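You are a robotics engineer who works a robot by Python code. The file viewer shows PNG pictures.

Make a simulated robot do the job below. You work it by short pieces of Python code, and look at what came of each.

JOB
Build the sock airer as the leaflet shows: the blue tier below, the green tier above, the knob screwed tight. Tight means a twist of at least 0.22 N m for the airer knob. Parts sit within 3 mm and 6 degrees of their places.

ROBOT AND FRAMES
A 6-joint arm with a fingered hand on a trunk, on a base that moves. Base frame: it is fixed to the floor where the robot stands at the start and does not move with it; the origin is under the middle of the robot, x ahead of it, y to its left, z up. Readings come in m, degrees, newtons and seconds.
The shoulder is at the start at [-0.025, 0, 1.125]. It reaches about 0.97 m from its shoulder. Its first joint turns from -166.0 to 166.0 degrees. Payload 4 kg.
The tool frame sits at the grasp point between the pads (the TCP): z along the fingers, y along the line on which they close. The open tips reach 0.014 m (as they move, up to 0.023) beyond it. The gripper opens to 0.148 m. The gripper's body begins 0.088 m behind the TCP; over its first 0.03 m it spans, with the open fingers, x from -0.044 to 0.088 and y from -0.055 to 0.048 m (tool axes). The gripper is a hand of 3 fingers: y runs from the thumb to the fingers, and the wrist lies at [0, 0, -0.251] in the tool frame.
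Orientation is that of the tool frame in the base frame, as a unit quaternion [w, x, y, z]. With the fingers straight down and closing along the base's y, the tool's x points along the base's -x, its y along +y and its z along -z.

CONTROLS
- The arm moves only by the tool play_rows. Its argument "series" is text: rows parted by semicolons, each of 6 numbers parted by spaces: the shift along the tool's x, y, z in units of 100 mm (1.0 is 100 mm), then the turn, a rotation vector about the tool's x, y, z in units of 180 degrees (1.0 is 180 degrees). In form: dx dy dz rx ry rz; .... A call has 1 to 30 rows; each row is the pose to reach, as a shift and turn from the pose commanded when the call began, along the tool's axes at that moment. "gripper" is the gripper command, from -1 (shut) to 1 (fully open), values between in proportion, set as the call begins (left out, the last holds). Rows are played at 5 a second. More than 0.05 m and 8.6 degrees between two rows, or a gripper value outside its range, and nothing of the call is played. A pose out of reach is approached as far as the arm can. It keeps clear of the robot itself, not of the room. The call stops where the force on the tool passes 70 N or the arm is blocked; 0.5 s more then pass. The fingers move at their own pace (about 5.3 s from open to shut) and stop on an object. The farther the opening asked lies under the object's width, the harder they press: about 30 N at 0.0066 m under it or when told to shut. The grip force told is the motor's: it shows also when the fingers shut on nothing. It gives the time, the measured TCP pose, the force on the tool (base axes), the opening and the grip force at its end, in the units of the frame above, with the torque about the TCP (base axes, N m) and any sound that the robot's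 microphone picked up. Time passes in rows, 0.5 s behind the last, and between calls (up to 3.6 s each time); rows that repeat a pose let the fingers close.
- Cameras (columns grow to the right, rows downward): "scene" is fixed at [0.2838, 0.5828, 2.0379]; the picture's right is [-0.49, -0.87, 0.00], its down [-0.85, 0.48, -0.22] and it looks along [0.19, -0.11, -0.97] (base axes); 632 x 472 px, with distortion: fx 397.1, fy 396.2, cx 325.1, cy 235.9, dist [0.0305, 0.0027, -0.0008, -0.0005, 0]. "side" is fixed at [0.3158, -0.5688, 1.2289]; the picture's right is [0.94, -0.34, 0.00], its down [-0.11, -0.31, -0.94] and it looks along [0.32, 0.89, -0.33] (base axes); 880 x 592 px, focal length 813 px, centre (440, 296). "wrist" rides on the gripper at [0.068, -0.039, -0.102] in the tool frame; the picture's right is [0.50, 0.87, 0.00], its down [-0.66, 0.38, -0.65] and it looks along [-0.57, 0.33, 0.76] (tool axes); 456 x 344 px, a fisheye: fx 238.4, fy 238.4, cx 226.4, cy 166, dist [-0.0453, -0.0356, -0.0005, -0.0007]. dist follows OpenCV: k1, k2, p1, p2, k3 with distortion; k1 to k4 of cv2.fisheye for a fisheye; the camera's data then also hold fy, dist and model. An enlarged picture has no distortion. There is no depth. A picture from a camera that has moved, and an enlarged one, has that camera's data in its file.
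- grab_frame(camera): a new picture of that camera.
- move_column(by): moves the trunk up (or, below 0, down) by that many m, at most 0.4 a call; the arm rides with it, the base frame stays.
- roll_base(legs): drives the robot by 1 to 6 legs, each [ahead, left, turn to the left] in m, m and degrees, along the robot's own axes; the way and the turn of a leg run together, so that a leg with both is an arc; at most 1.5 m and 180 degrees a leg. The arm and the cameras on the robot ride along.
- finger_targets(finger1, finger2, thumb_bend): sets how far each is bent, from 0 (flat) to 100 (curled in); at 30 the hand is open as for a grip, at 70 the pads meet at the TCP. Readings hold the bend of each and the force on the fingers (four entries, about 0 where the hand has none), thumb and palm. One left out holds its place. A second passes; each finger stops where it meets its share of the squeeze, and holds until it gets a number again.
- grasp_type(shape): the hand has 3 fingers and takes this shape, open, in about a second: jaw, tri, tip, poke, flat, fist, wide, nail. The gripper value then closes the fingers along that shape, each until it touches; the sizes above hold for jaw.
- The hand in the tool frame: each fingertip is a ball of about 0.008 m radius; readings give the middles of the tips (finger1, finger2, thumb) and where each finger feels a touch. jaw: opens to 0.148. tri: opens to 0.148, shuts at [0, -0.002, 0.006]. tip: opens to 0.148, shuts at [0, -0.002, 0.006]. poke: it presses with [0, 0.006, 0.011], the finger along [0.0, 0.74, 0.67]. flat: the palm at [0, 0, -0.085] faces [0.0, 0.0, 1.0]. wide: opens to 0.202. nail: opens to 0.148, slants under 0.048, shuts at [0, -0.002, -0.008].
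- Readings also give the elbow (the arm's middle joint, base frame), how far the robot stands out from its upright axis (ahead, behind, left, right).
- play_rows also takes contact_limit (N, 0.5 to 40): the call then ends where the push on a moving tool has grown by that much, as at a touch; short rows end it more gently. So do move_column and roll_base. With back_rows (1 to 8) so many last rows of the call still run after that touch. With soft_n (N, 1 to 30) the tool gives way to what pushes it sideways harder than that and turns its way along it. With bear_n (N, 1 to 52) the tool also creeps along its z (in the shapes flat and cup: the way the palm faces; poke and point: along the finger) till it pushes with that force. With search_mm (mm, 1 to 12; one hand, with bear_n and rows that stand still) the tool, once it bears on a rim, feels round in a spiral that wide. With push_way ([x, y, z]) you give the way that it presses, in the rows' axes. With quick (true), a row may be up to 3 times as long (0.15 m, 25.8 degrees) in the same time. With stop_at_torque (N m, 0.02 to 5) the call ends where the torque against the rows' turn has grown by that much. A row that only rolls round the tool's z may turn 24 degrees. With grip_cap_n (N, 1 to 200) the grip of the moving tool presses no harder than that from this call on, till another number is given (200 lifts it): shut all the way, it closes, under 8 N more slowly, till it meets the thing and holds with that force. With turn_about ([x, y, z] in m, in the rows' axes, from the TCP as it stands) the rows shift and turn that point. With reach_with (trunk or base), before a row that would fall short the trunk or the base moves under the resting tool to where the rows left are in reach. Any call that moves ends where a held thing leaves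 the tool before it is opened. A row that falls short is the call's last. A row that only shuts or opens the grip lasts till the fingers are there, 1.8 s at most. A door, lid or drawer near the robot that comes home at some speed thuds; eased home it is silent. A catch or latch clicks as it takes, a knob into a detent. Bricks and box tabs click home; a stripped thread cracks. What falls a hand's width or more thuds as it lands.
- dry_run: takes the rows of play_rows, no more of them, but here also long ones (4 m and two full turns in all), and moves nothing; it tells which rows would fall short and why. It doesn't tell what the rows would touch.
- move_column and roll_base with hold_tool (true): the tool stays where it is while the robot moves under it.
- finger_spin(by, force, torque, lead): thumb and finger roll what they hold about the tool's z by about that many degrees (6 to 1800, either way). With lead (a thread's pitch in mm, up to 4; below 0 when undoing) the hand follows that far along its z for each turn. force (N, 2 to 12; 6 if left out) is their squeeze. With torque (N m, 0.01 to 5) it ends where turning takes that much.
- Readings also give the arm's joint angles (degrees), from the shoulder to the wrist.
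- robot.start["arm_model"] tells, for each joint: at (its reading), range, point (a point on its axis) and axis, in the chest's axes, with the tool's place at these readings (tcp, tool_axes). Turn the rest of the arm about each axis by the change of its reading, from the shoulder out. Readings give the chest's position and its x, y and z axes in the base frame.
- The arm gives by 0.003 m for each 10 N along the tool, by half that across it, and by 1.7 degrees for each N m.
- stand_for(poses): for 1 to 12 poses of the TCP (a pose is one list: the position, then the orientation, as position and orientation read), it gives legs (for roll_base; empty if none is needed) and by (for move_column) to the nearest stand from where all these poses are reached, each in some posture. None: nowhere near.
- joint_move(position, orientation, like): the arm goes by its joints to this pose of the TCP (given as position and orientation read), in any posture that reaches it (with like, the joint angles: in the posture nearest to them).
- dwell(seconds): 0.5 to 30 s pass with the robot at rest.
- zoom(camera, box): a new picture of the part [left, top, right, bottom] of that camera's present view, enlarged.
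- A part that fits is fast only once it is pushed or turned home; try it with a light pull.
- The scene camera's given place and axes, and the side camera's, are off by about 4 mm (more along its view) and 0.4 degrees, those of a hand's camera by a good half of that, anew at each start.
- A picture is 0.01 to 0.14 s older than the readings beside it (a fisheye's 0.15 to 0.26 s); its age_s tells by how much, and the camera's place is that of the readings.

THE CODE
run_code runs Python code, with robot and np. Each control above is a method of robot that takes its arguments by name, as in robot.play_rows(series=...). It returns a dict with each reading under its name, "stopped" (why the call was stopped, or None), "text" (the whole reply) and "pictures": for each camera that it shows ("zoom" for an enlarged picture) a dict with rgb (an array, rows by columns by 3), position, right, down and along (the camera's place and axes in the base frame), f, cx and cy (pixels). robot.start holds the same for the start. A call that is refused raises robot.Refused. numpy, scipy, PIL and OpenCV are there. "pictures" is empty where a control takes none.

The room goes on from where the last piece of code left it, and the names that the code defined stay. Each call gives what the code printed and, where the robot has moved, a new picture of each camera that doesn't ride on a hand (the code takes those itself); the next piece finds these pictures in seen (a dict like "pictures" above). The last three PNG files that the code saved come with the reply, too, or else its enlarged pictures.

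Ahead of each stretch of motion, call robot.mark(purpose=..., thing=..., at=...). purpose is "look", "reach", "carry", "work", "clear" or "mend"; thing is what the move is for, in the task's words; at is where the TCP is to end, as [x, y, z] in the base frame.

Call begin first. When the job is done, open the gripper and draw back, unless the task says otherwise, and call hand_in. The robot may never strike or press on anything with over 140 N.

Request:
begin()

```text
The code runs in /workdir/runs/start0.
t: 0.0
position: [0.4234, -0.0407, 1.099]
orientation: [-0.001, 0.0, 1.0, 0.0]
ft_force: [-0.2, 0.1, -0.6]
wrist_torque: [0.02, 0.01, -0.04]
finger_gap: 0.1479
gripper_force: 0.1
shape: jaw
bend: [30.0, 30.0, 30.0]
finger forces: [0.0, 0.0, 0.0, 0.0, 0.0, 0.0]
fingertips: [[0.0713, 0.0409, 0.006], [-0.0709, 0.0412, 0.0057], [-0.0004, -0.0816, 0.0055]]
joint angles: [5.7, 6.4, 0.0, 104.2, 0.9, 61.8, -96.0]
elbow: [0.1041, -0.0079, 1.4798]
trunk travel left (down, up): [-0.274, 0.043]
robot x, y, heading: [0.0034, -0.001, -0.1]
stands out: [0.506, 0.278, 0.334, 0.26]
chest position: [-0.0541, 0.0, 1.1283]
chest axes: [[0.9911, 0.0, -0.1331], [0.0, 1.0, 0.0], [0.1331, 0.0, 0.9911]]
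at 0 s; pictures: scene, side
```

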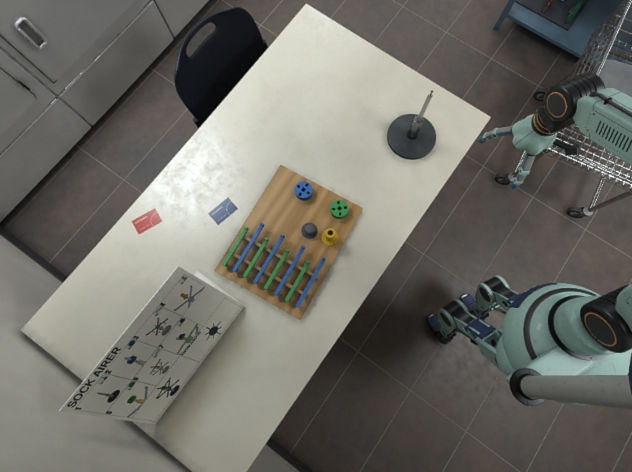

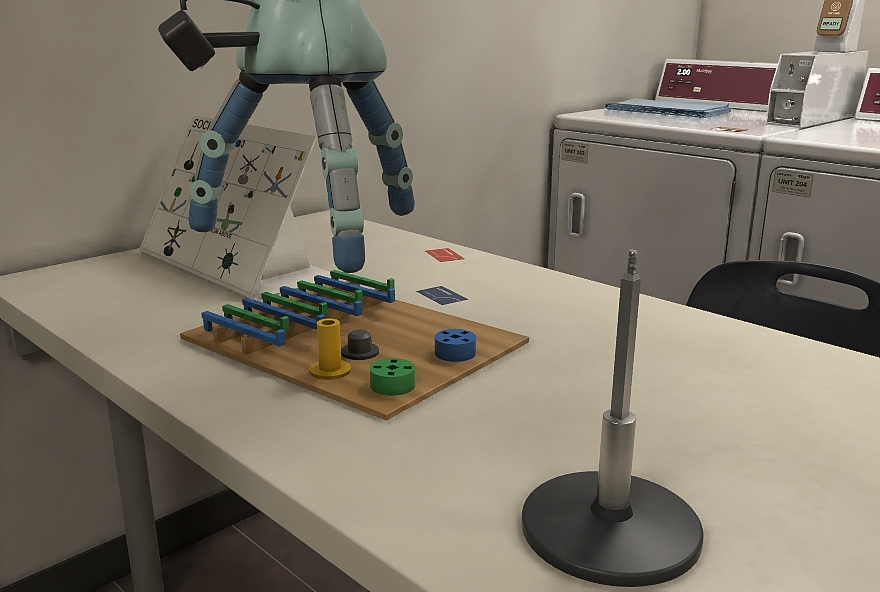

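```python
from PIL import Image
import json
print({k:v for k,v in robot.start.items() if k not in('pictures','text')})
def save(p,name):
    Image.fromarray(p['rgb']).save(name)
z=robot.zoom(camera='scene',box=[50,250,260,430]); print(z['text'])
print({k:v for k,v in z['pictures']['zoom'].items() if k!='rgb'}, z['pictures']['zoom']['rgb'].shape)
save(z['pictures']['zoom'],'a.png')
z=robot.zoom(camera='side',box=[130,110,330,300]); save(z['pictures']['zoom'],'b.png')
z=robot.grab_frame(camera='wrist'); save(z['pictures']['wrist'],'c.png')
print({k:v for k,v in z['pictures']['wrist'].items() if k!='rgb'})
```

```text
{'stopped': None, 't': 0.0, 'position': [0.4234, -0.0407, 1.099], 'orientation': [-0.001, 0.0, 1.0, 0.0], 'ft_force': [-0.2, 0.1, -0.6], 'wrist_torque': [0.02, 0.01, -0.04], 'finger_gap': 0.1479, 'gripper_force': 0.1, 'shape': 'jaw', 'bend': [30.0, 30.0, 30.0], 'finger forces': [0.0, 0.0, 0.0, 0.0, 0.0, 0.0], 'fingertips': [[0.0713, 0.0409, 0.006], [-0.0709, 0.0412, 0.0057], [-0.0004, -0.0816, 0.0055]], 'joint angles': [5.7, 6.4, 0.0, 104.2, 0.9, 61.8, -96.0], 'elbow': [0.1041, -0.0079, 1.4798], 'trunk travel left (down, up)': [-0.274, 0.043], 'robot x, y, heading': [0.0034, -0.001, -0.1], 'stands out': [0.506, 0.278, 0.334, 0.26], 'chest position': [-0.0541, 0.0, 1.1283], 'chest axes': [[0.9911, 0.0, -0.1331], [0.0, 1.0, 0.0], [0.1331, 0.0, 0.9911]], 'arm_model': {'at': [5.66, 6.4, 0.0, 104.22, 0.86, 61.77, -96.02], 'range': [[-164.0, 164.0], [-84.0, 118.0], [0.0, 0.0], [2.0, 147.0], [-164.0, 164.0], [-115.0, 115.0], [-172.0, 172.0]], 'point': [[0.03, 0.0, -0.1675], [0.03, 0.0, 0.0], [0.0425, -0.0012, 0.1116], [0.1091, -0.0078, 0.3678], [0.2254, -0.0194, 0.3645], [0.4443, -0.0411, 0.2817], [0.4536, -0.0411, 0.2123]], 'axis': [[0.0, 0.0, -1.0], [0.0987, 0.9951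, 0.0], [0.0, 0.0, 0.0], [0.0987, 0.9951, 0.0], [0.9314, -0.0923, -0.3521], [0.1039, 0.9945, 0.014], [0.1332, 0.0, -0.9911]], 'slides': [False, False, False, False, False, False, False], 'tcp': [0.4777, -0.0411, 0.0333], 'tool_axes': [[-0.9911, 0.0, -0.1332], [0.0, 1.0, 0.0], [0.1332, 0.0, -0.9911]]}}
2.64 times; it has an f, cx and cy of its own
{'position': array([0.2838, 0.5828, 2.0379]), 'right': array([-0.4943, -0.8693,  0.    ]), 'down': array([-0.8476,  0.4819, -0.2222]), 'along': array([ 0.1931, -0.1098, -0.975 ]), 'f': 1047.3, 'cx': 758.1, 'cy': -37.1, 'age_s': 0.092} (472, 632, 3)
{'position': array([ 0.3562, -0.0789,  1.2007]), 'right': array([-0.4996,  0.8663,  0.0017]), 'down': array([0.6559, 0.377 , 0.6539]), 'along': array([ 0.5658,  0.3277, -0.7566]), 'f': 238.4, 'cx': 226.4, 'cy': 166.0, 'fy': 238.4, 'dist': array([-0.0453, -0.0356, -0.0005, -0.0007]), 'model': 'fisheye', 'age_s': 0.192}
at 0 s; pictures: a.png, b.png, c.png
```

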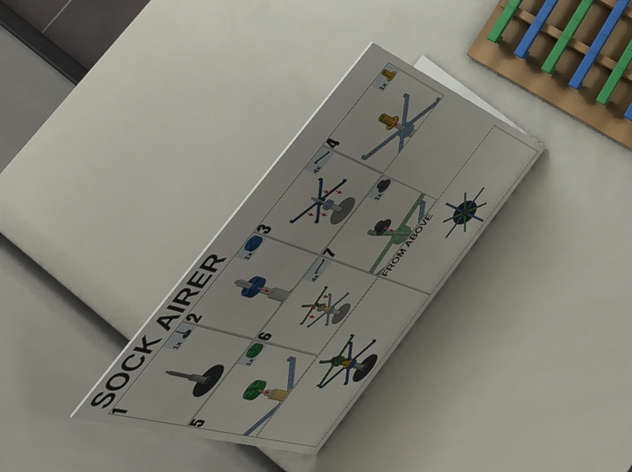

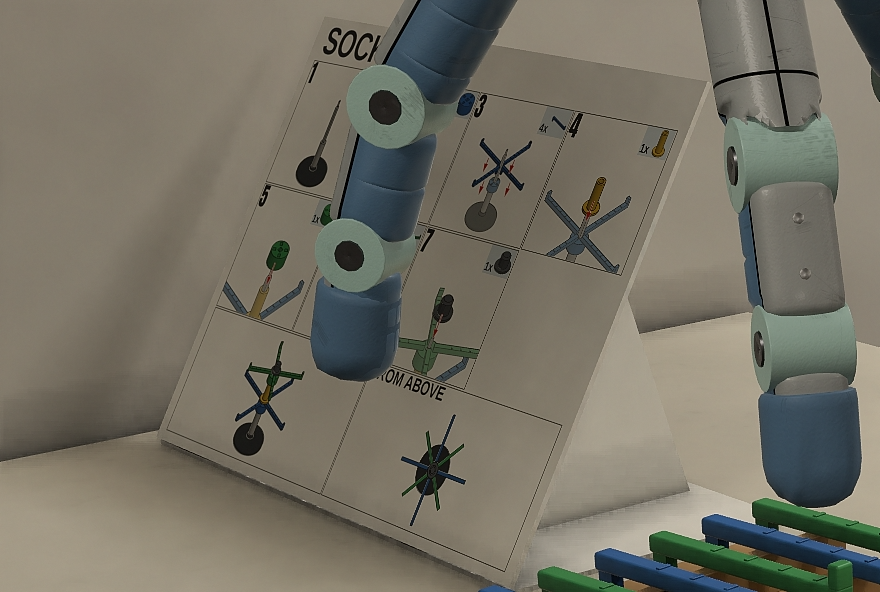

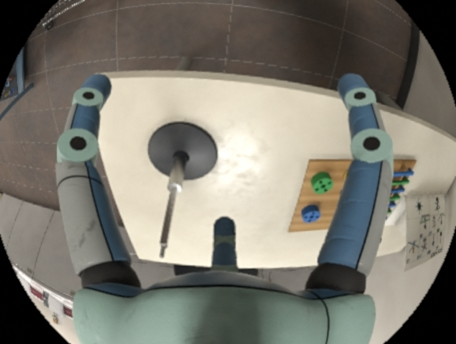

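```python
import cv2
def zoom(cam,box,name=None):
    p=robot.zoom(camera=cam,box=[float(b) for b in box])['pictures']['zoom']
    if name: save(p,name)
    return p
def ray(p,u,v):
    if p.get('model')=='fisheye':
        K=np.array([[p['f'],0,p['cx']],[0,p['fy'],p['cy']],[0,0,1]])
        x,y=cv2.fisheye.undistortPoints(np.array([[[u,v]]],float),K,np.array(p['dist'],float))[0,0]
    elif p.get('dist') is not None:
        K=np.array([[p['f'],0,p['cx']],[0,p['fy'],p['cy']],[0,0,1]])
        x,y=cv2.undistortPoints(np.array([[[u,v]]],float),K,np.array(p['dist'],float))[0,0]
    else:
        x=(u-p['cx'])/p['f']; y=(v-p['cy'])/p['f']
    d=np.array(p['along'])+x*np.array(p['right'])+y*np.array(p['down'])
    return np.array(p['position'],float),d/np.linalg.norm(d)
def proj(p,P):
    P=np.atleast_2d(np.array(P,float))-np.array(p['position'])
    c=np.stack([P@p['right'],P@p['down'],P@p['along']],1)
    if p.get('model')=='fisheye':
        K=np.array([[p['f'],0,p['cx']],[0,p['fy'],p['cy']],[0,0,1]])
        return cv2.fisheye.projectPoints(c[None],np.zeros(3),np.zeros(3),K,np.array(p['dist'],float))[0][0]
    elif p.get('dist') is not None:
        K=np.array([[p['f'],0,p['cx']],[0,p['fy'],p['cy']],[0,0,1]])
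        return cv2.projectPoints(c,np.zeros(3),np.zeros(3),K,np.array(p['dist'],float))[0][:,0]
    return np.stack([p['cx']+p['f']*c[:,0]/c[:,2],p['cy']+p['f']*c[:,1]/c[:,2]],1)
def tri(*rays):
    A=np.zeros((3,3));b=np.zeros(3)
    for o,d in rays:
        M=np.eye(3)-np.outer(d,d);A+=M;b+=M@o
    X=np.linalg.solve(A,b)
    return X,[float(np.linalg.norm(np.cross(X-o,d))) for o,d in rays]
def onz(p,u,v,z):
    o,d=ray(p,u,v); return o+d*(z-o[2])/d[2]
A=zoom('scene',[50,250,260,430]);B=zoom('side',[130,110,330,300])
cs=[]
for a,b in [((71,415),(324,17)),((372,42),(709,82)),((546,147),(510,592)),((317,452),(160,440))]:
    X,e=tri(ray(A,*a),ray(B,*b));print(X,e);cs.append(X)
def rect(cam,s0,s1,t0,t1,W=900):
    TL,TR,BR,BL=cs
    ex=TR-TL;ey=BL-TL
    P=[TL+ex*s+ey*t for s,t in[(s0,t0),(s1,t0),(s1,t1),(s0,t1)]]
    uv=proj(robot.start['pictures'][cam],P)
    lo=uv.min(0);hi=uv.max(0)
    p=zoom(cam,[lo[0],lo[1],hi[0],hi[1]])
    uv=proj(p,P).astype(np.float32)
    H=int(W*np.linalg.norm(P[3]-P[0])/np.linalg.norm(P[1]-P[0]))
    M=cv2.getPerspectiveTransform(uv,np.float32([[0,0],[W,0],[W,H],[0,H]]))
    return cv2.warpPerspective(p['rgb'],M,(W,H),flags=cv2.INTER_CUBIC)
def br(im,g=1.6): return np.clip(im.astype(float)*g,0,255).astype(np.uint8)
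Image.fromarray(br(np.hstack([rect('scene',i*.25,i*.25+.25,0.08,.42,450) for i in range(4)]))).save('a.png')
Image.fromarray(br(np.hstack([rect('scene',i*.25,i*.25+.25,0.38,.70,450) for i in range(4)]))).save('b.png')
Image.fromarray(br(np.hstack([rect('scene',i*.47+.12,i*.47+.42,0.66,1,700) for i in range(2)]))).save('c.png')
```

```text
[0.42534875 1.21431409 1.02624841] [0.0015548677649563968, 0.00155486776495626]
[0.60191242 0.834972   1.02553615] [0.00032810318035679574, 0.00032810318035705384]
[0.46513506 0.77256028 0.76320454] [5.8964718861075125e-05, 5.896471886096382e-05]
[0.29006181 1.1509624  0.76464882] [0.00017121851238198967, 0.00017121851238198973]
at 0 s; pictures: a.png, b.png, c.png
```

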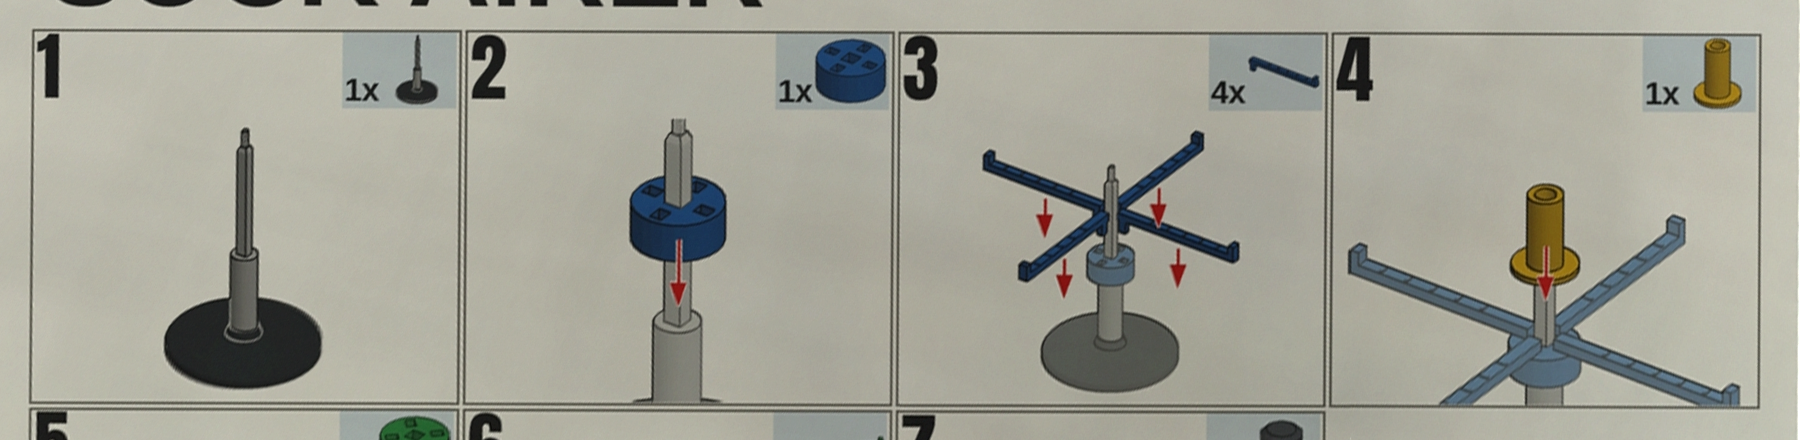

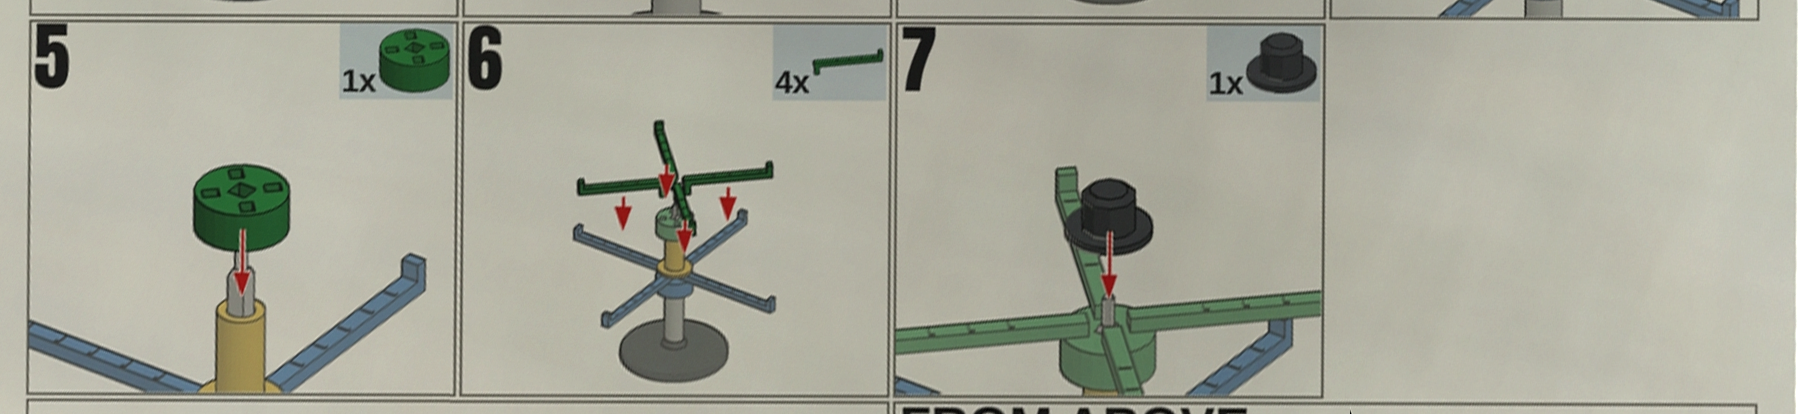

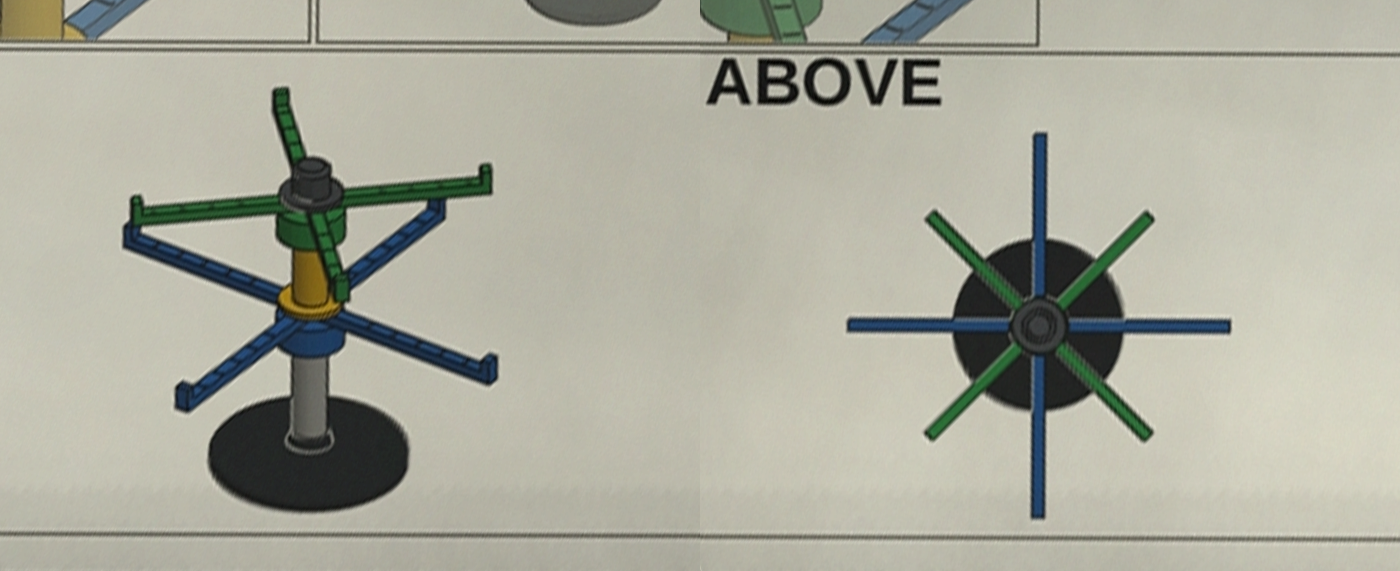

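```python
T1=zoom('scene',[205,160,375,325],'a.png')
T2=zoom('side',[180,255,400,400],'b.png')
T3=zoom('side',[300,300,490,420],'c.png')
```

```text
at 0 s; pictures: a.png, b.png, c.png
```

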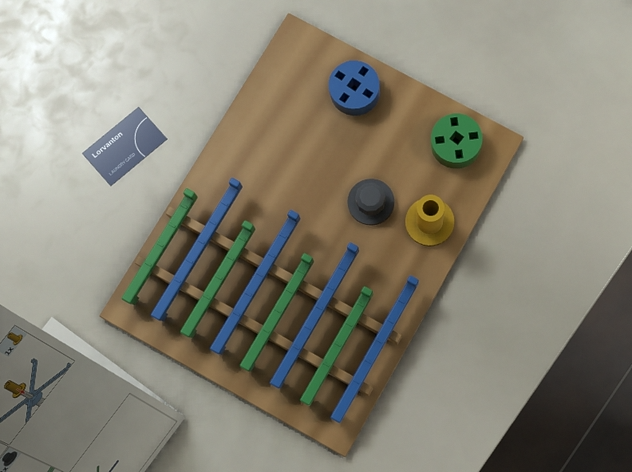

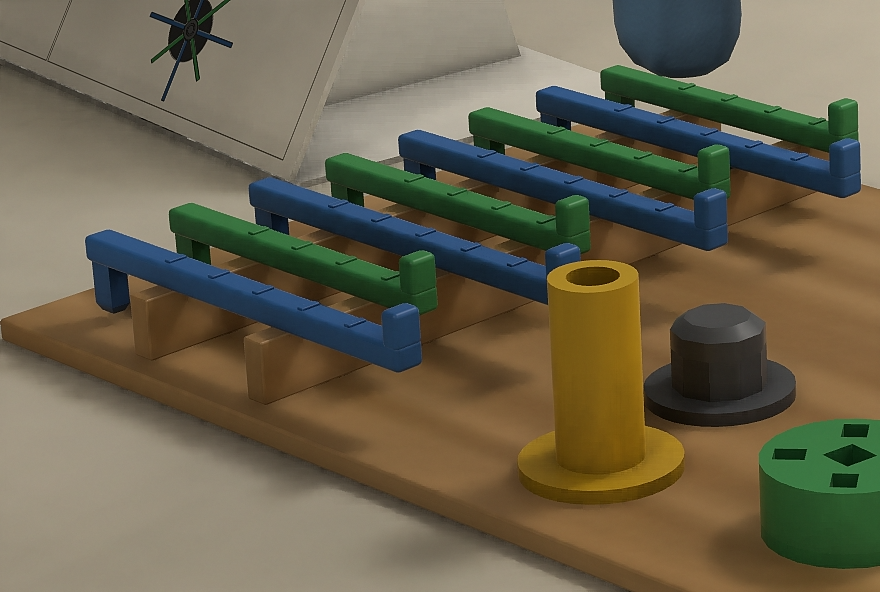

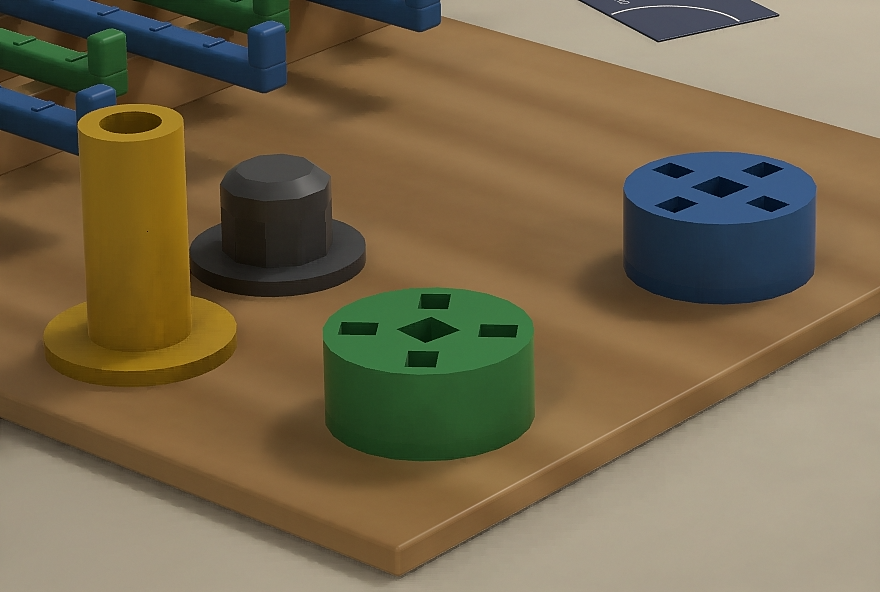

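```python
S1=zoom('scene',[375,80,455,165],'a.png')
S2=zoom('side',[570,240,700,330],'b.png')
S3=zoom('side',[500,380,720,592],'c.png')
```

```text
at 0 s; pictures: a.png, b.png, c.png
```

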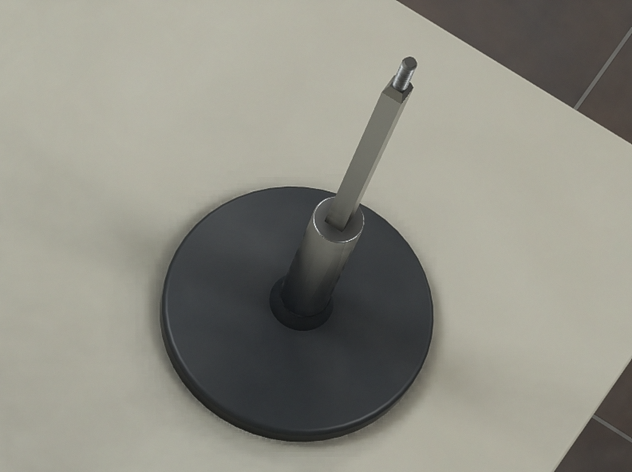

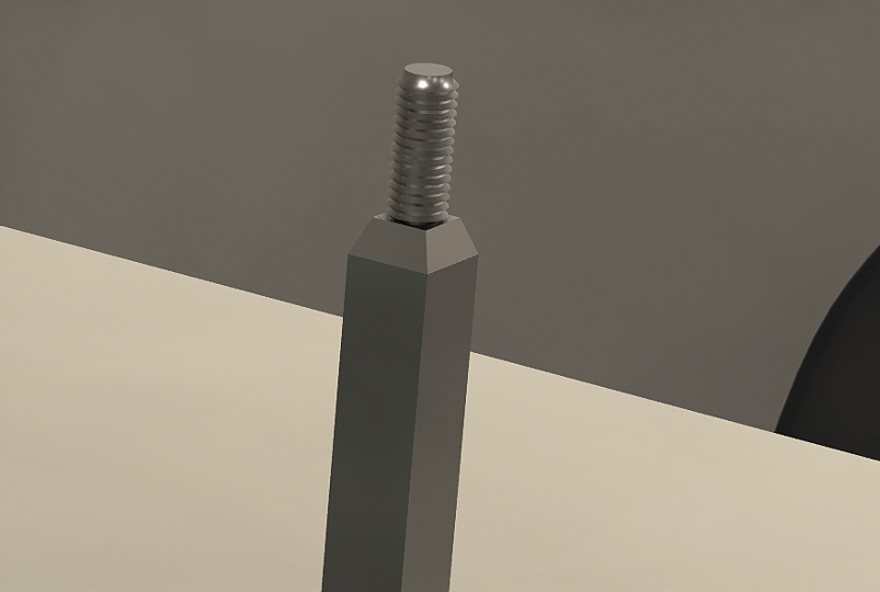

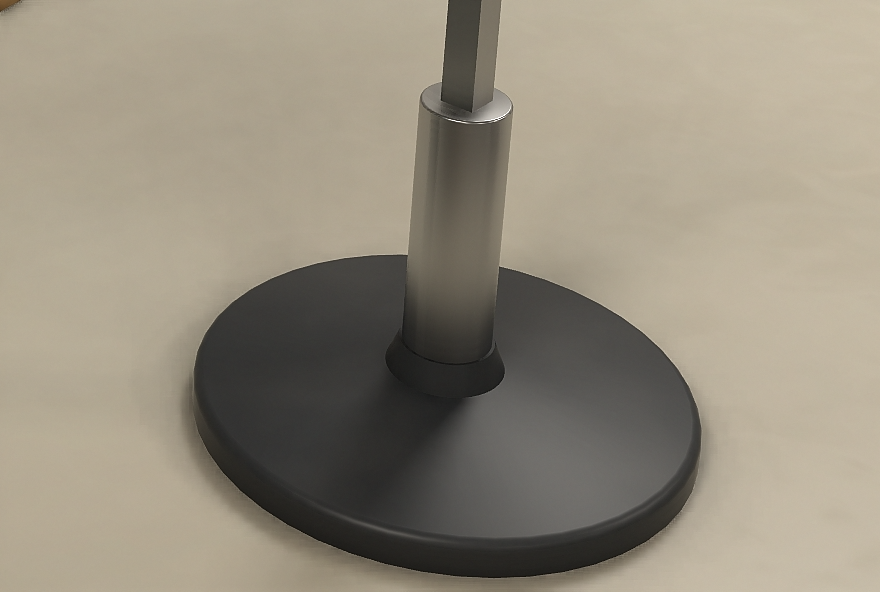

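```python
np.set_printoptions(precision=4,suppress=True,linewidth=150)
W0=robot.grab_frame(camera='wrist')['pictures']['wrist']
print('stud top',tri(ray(S1,409.5,62),ray(S2,429,69)))
print('shoulder',tri(ray(S1,338.5,219),ray(S3,466,102)))
print('blue hub',tri(ray(T1,353.5,84),ray(T3,719.5,187)))
print('green hub',tri(ray(T1,457,137.5),ray(T3,428,329.5)))
print('yellow top',tri(ray(T1,430.5,207.5),ray(T3,130.5,122)))
print('knob top',tri(ray(T1,370,199),ray(T3,275,169)))
print('board corner',tri(ray(T1,523,137),ray(T3,398,548)))
zoom('wrist',[140,110,260,270],'a.png')
H1=zoom('scene',[285,172,355,225],'b.png')
zoom('scene',[470,90,570,200],'c.png')
```

```text
stud top (array([0.6986, 0.0018, 1.0357]), [0.0017861739352514386, 0.0017861739352514928])
shoulder (array([0.6984, 0.0016, 0.878 ]), [0.0012300148026858097, 0.0012300148026857236])
blue hub (array([0.703 , 0.4271, 0.7944]), [0.0004719984953022853, 0.00047199849530234125])
green hub (array([0.5882, 0.3557, 0.7949]), [0.00047463428089091863, 0.00047463428089101074])
yellow top (array([0.5227, 0.4285, 0.8393]), [7.623601529215432e-05, 7.62360152920426e-05])
knob top (array([0.5749, 0.4772, 0.7987]), [0.0020212489965982113, 0.0020212489965983483])
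board corner (array([0.5574, 0.2835, 0.7677]), [0.0005382439949435526, 0.0005382439949437258])
at 0 s; pictures: a.png, b.png, c.png
```

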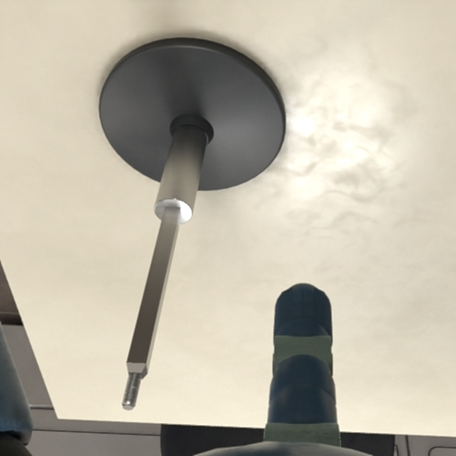

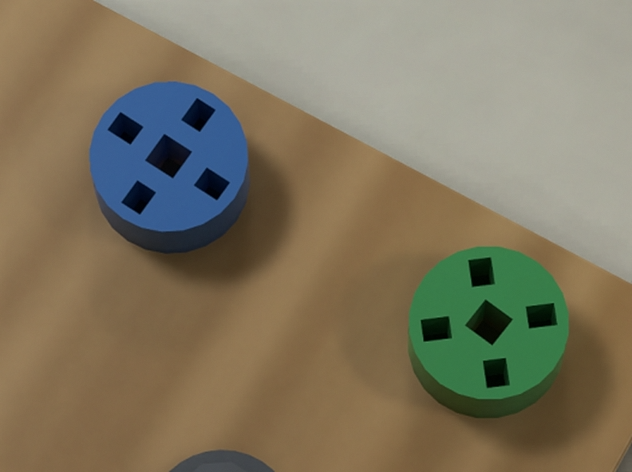

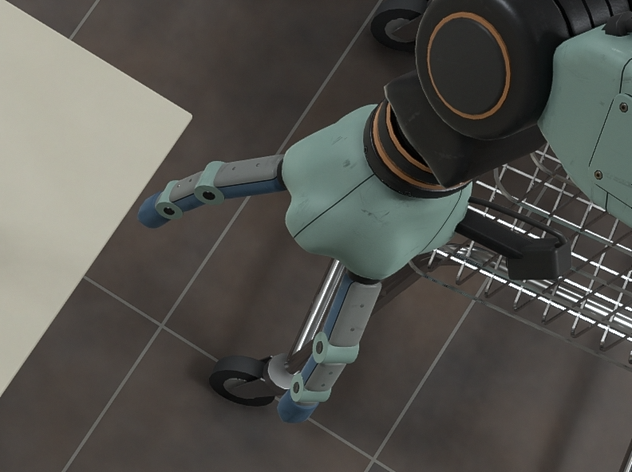

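```python
# post chamfer start height
for z in (1.008,1.010,1.012):
    P=np.array([onz(S2,*uv,z) for uv in[(348,254),(427,274),(478,254)]])
    print(z,(P[0]+P[2])/2,[ (np.linalg.norm(d),np.degrees(np.arctan2(d[1],d[0]))) for d in (P[0]-P[1],P[2]-P[1],P[2]-P[0])])
print(onz(S2,429,69,1.0357))
for z in (1.014,1.016):
    P=np.array([onz(S2,*uv,z) for uv in[(374,217),(426,230),(459,217)]])
    print(z,(P[0]+P[2])/2,[ (np.linalg.norm(d),np.degrees(np.arctan2(d[1],d[0]))) for d in (P[0]-P[1],P[2]-P[1],P[2]-P[0])])
sc=robot.start['pictures']['scene']
for uv in[(306,4),(490,117),(248,471),(21,329)]: print('table',onz(sc,*uv,0.762))
for uv in[(428,322),(440,342),(495,278)]: print('base front',onz(sc,*uv,0.15))
def ortho(p,c,z,half,res=0.0002):
    # top view: right=+x, up=+y
    n=int(2*half/res)
    xs=c[0]+(np.arange(n)-n/2)*res; ys=c[1]-(np.arange(n)-n/2)*res
    X,Y=np.meshgrid(xs,ys)
    uv=proj(p,np.stack([X.ravel(),Y.ravel(),np.full(X.size,z)],1)).astype(np.float32).reshape(n,n,2)
    return cv2.remap(p['rgb'],uv[...,0],uv[...,1],cv2.INTER_CUBIC)
Image.fromarray(ortho(T1,(0.62,0.53),0.80,0.25,0.0005)).save('a.png')
Image.fromarray(ortho(sc,(0.45,0.45),0.762,0.8,0.002)).save('b.png')
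F1=zoom('side',[170,60,430,280],'c.png')
```

```text
1.008 [0.706  0.0103 1.008 ] [(np.float64(0.012108851436861865), np.float64(115.29395280467337)), (np.float64(0.01216578555810774), np.float64(24.238079706585204)), (np.float64(0.017322235523731248), np.float64(-20.102055461396986))]
1.01 [0.7024 0.0051 1.01  ] [(np.float64(0.011999219463689864), np.float64(115.29395280467378)), (np.float64(0.012055638110773162), np.float64(24.238079706585324)), (np.float64(0.017165402246015413), np.float64(-20.10205546139696))]
1.012 [ 0.6989 -0.0002  1.012 ] [(np.float64(0.011889587490517668), np.float64(115.29395280467342)), (np.float64(0.011945490663438536), np.float64(24.23807970658496)), (np.float64(0.01700856896829937), np.float64(-20.102055461397192))]
[0.7019 0.0041 1.0357]
1.014 [0.7045 0.0081 1.014 ] [(np.float64(0.007959688474149983), np.float64(114.86099127451159)), (np.float64(0.007964029841765042), np.float64(24.903632840305672)), (np.float64(0.011255578881114383), np.float64(-20.10205546139715))]
1.016 [0.7009 0.0027 1.016 ] [(np.float64(0.00788561040552137), np.float64(114.8609912745121)), (np.float64(0.007889911369528924), np.float64(24.90363284030658)), (np.float64(0.011150827099996477), np.float64(-20.10205546139684))]
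table [1.3491 0.0593 0.762 ]
table [ 0.6229 -0.2754  0.762 ]
table [0.0418 0.975  0.762 ]
table [0.7417 1.3955 0.762 ]
base front [0.0654 0.1584 0.15  ]
base front [-0.0366  0.1597  0.15  ]
base front [ 0.0815 -0.228   0.15  ]
at 0 s; pictures: a.png, b.png, c.png
```

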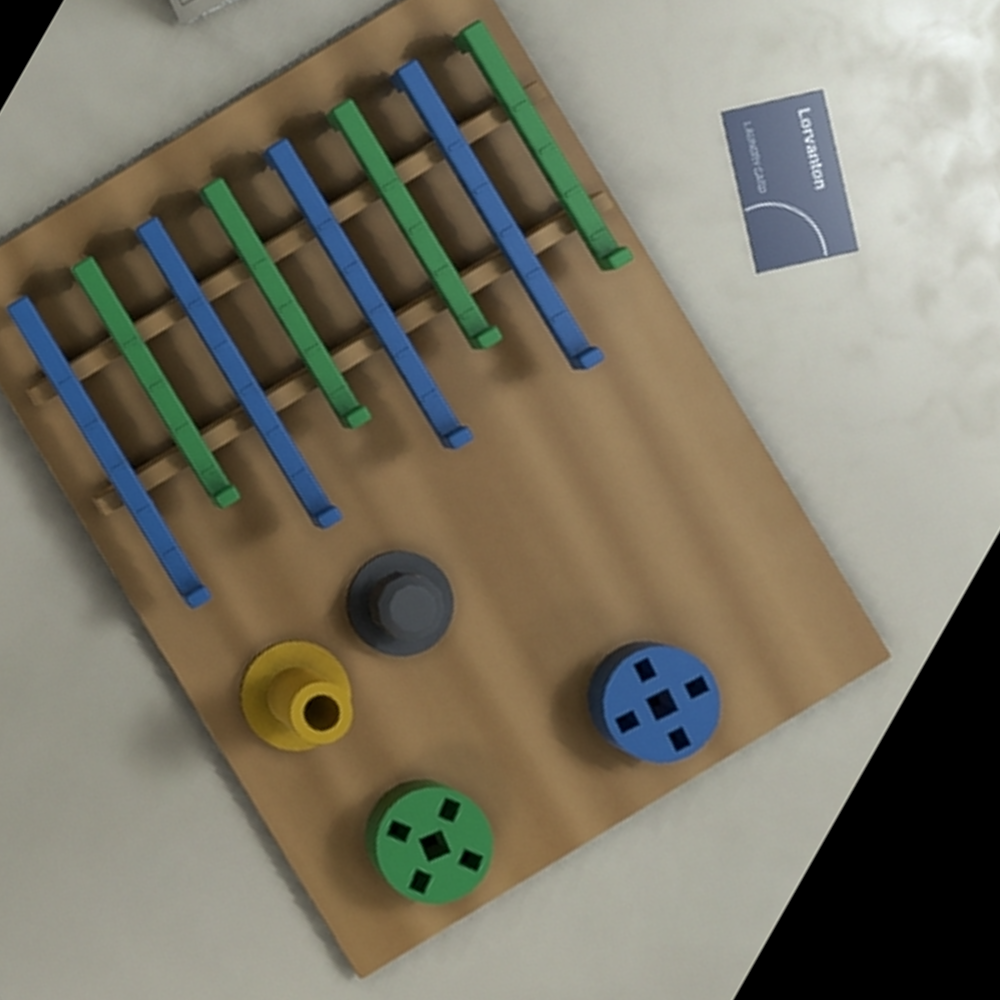

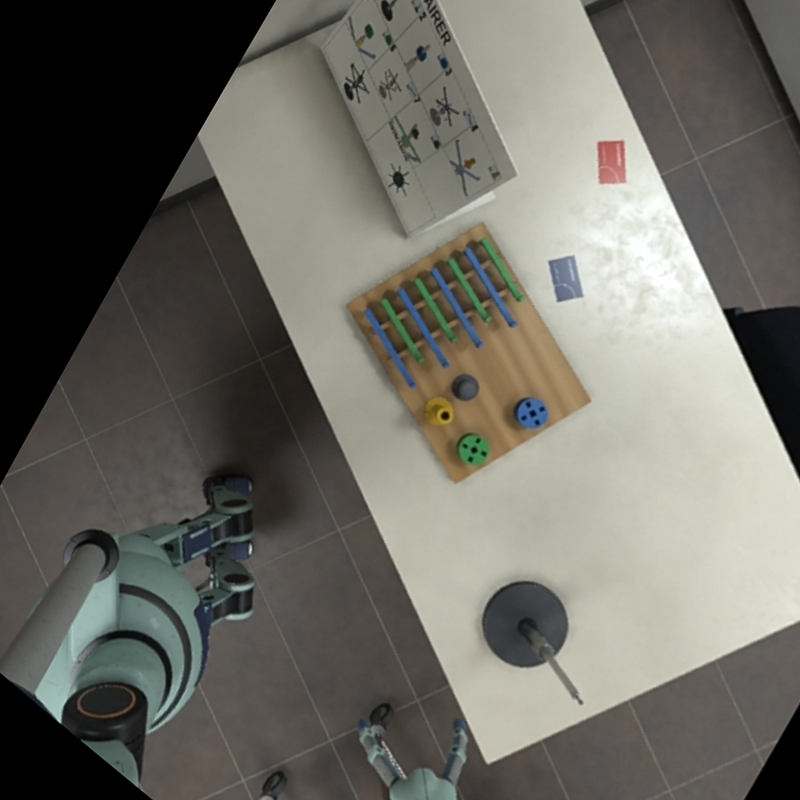

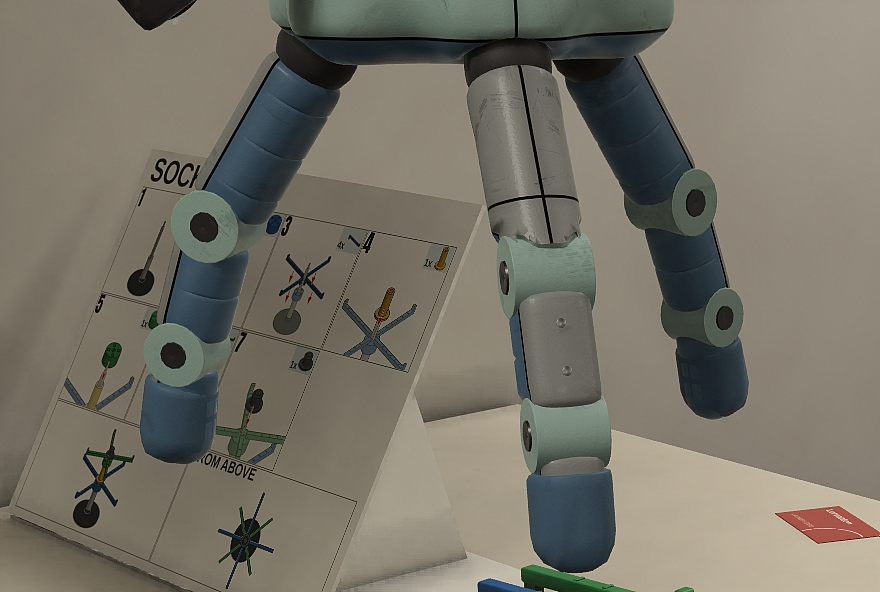

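```python
from scipy.spatial.transform import Rotation as Rot
from scipy.optimize import least_squares
def Rdown(psi):
    a=np.radians(psi)
    return np.array([[np.cos(a),np.sin(a),0],[np.sin(a),-np.cos(a),0],[0,0,-1.]])
def quat(R):
    q=Rot.from_matrix(R).as_quat(); return [float(q[3]),float(q[0]),float(q[1]),float(q[2])]
def Rq(q): return Rot.from_quat([q[1],q[2],q[3],q[0]]).as_matrix()
def dirv(a): return np.array([np.cos(np.radians(a)),np.sin(np.radians(a)),0.])
post=np.array([0.6985,0.002,0])
poses=[list(map(float,p))+quat(Rdown(a)) for p,a in [((0.703,0.427,0.80),117),((0.638,0.708,0.80),121),((0.638,0.708,0.86),121),((0.413,0.572,0.80),121),((0.6985,0.002,1.09),115)]
 +[(post+0.08*dirv(24.8+90*k)+[0,0,0.92],204.8+90*k) for k in (0,1,3)]+[(post+0.08*dirv(69.8+90*k)+[0,0,1.06],249.8+90*k) for k in range(4)]]
r=robot.stand_for(poses=poses);print(r['text'])
zoom('scene',[400,220,632,440],'a.png')
zoom('side',[140,0,300,90],'b.png')
zoom('scene',[520,135,570,170],'c.png')
```

```text
legs: [[0.3, 0.15, 0.0]]
by: 0.0
at 0 s; pictures: scene, side, a.png, b.png, c.png
```

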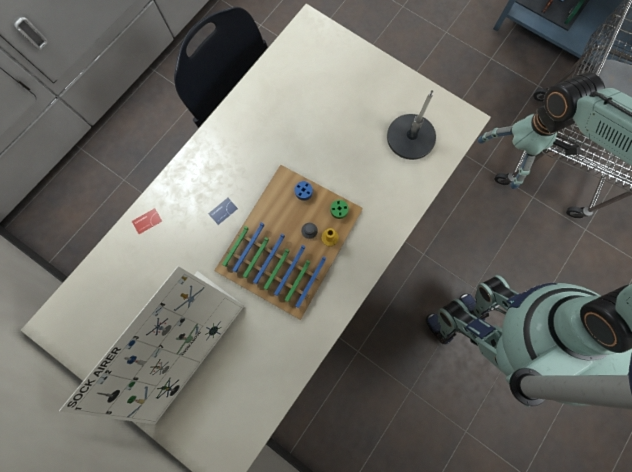

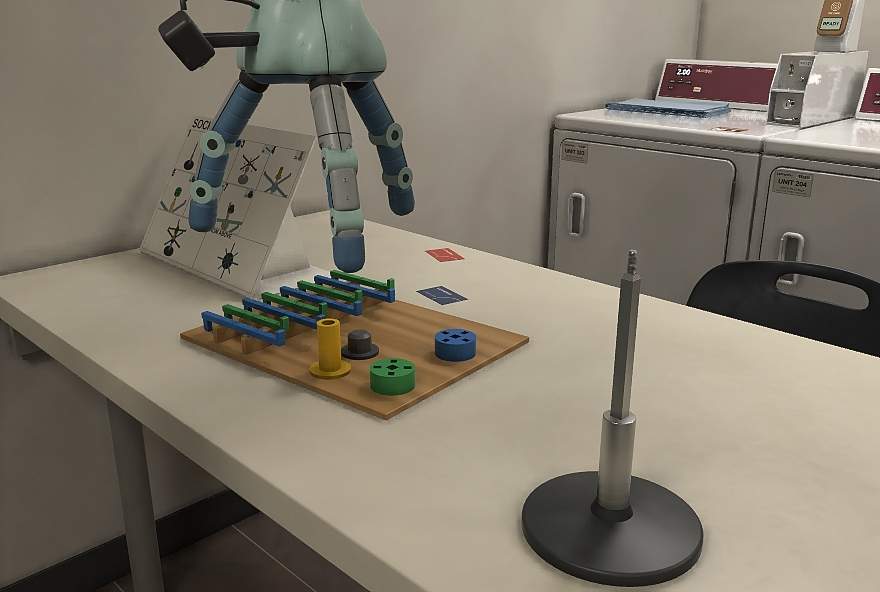

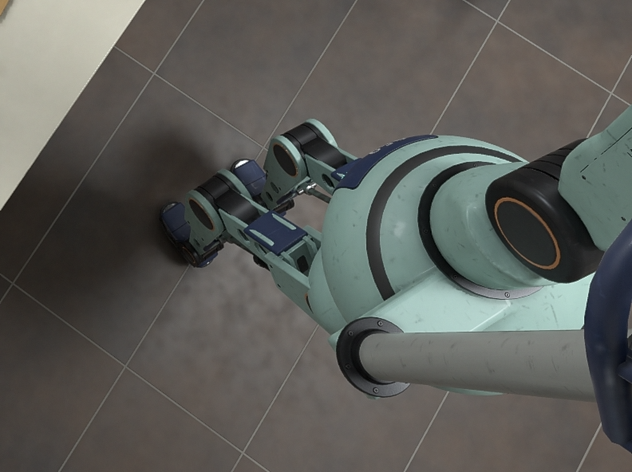

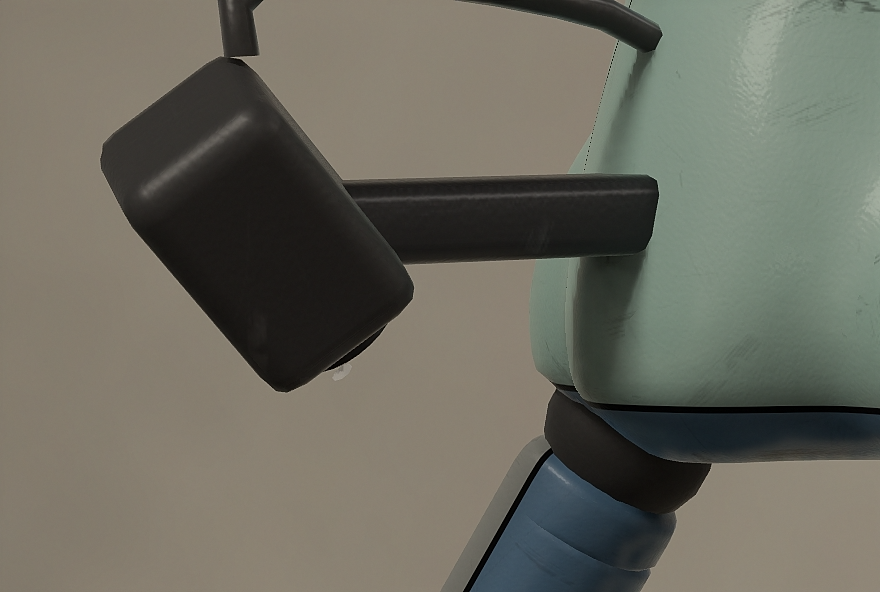

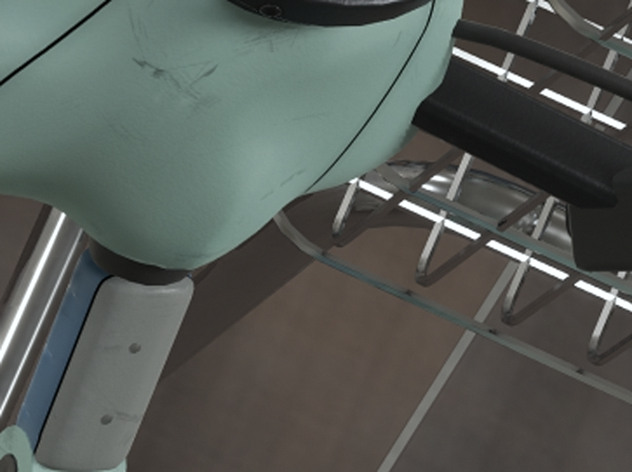

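```python
last=robot.start
def toolpose(r=None):
    r=r or last
    return np.array(r['position'],float),Rq(r['orientation'])
SZ={'scene':(632,472),'side':(880,592),'wrist':(456,344)}
CAL={'scene':np.zeros(6),'side':np.zeros(6),'wrist':np.zeros(6)}
def shot(cam,P,k=6,name=None):
    base=robot.grab_frame(camera=cam)['pictures'][cam] if cam=='wrist' else robot.start['pictures'][cam]
    u,v=proj(base,P)[0]
    w,h=SZ[cam]; w2=w/k/2;h2=h/k/2
    if cam=='wrist': h2=w2
    u=np.clip(u,w2,w-w2);v=np.clip(v,h2,h-h2)
    p=dict(zoom(cam,[u-w2,v-h2,u+w2,v+h2],name)); p['cam']=cam; p['tool']=toolpose()
    return p
PIC={}
for cam in('scene','side','wrist'):
    for nm,P in dict(top=(0.6985,0.002,1.015),sh=(0.6985,0.002,0.89),bh=(0.703,0.427,0.795),gh=(0.588,0.356,0.795),ye=(0.523,0.4285,0.81),kn=(0.572,0.477,0.79)).items():
        PIC[cam,nm,0]=shot(cam,P)
print({k:v for k,v in PIC['wrist','top',0].items() if k!='rgb'},PIC['wrist','top',0]['rgb'].shape)
def mont(ims,name,cols=3,h=None):
    H=max(i.shape[0] for i in ims);W=max(i.shape[1] for i in ims)
    rows=(len(ims)+cols-1)//cols
    M=np.zeros((H*rows,W*cols,3),np.uint8)
    for i,im in enumerate(ims): M[(i//cols)*H:(i//cols)*H+im.shape[0],(i%cols)*W:(i%cols)*W+im.shape[1]]=im
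    Image.fromarray(M).save(name)
mont([PIC['wrist',n,0]['rgb'] for n in('top','sh','bh','gh')],'a.png',2)
mont([PIC['scene',n,0]['rgb'] for n in('top','ye','bh','gh')],'b.png',2)
mont([PIC['side',n,0]['rgb'] for n in('kn','ye','bh','gh')],'c.png',2)
```

```text
{'position': array([ 0.3562, -0.0789,  1.2007]), 'right': array([-0.4996,  0.8663,  0.0017]), 'down': array([0.6559, 0.377 , 0.6539]), 'along': array([ 0.5658,  0.3277, -0.7566]), 'f': 1070.7, 'cx': 556.4, 'cy': -200.1, 'age_s': 0.192, 'cam': 'wrist', 'tool': (array([ 0.4234, -0.0407,  1.099 ]), array([[-1.   ,  0.   , -0.002],
       [ 0.   ,  1.   ,  0.   ],
       [ 0.002,  0.   , -1.   ]]))} (456, 456, 3)
at 0 s; pictures: a.png, b.png, c.png
```

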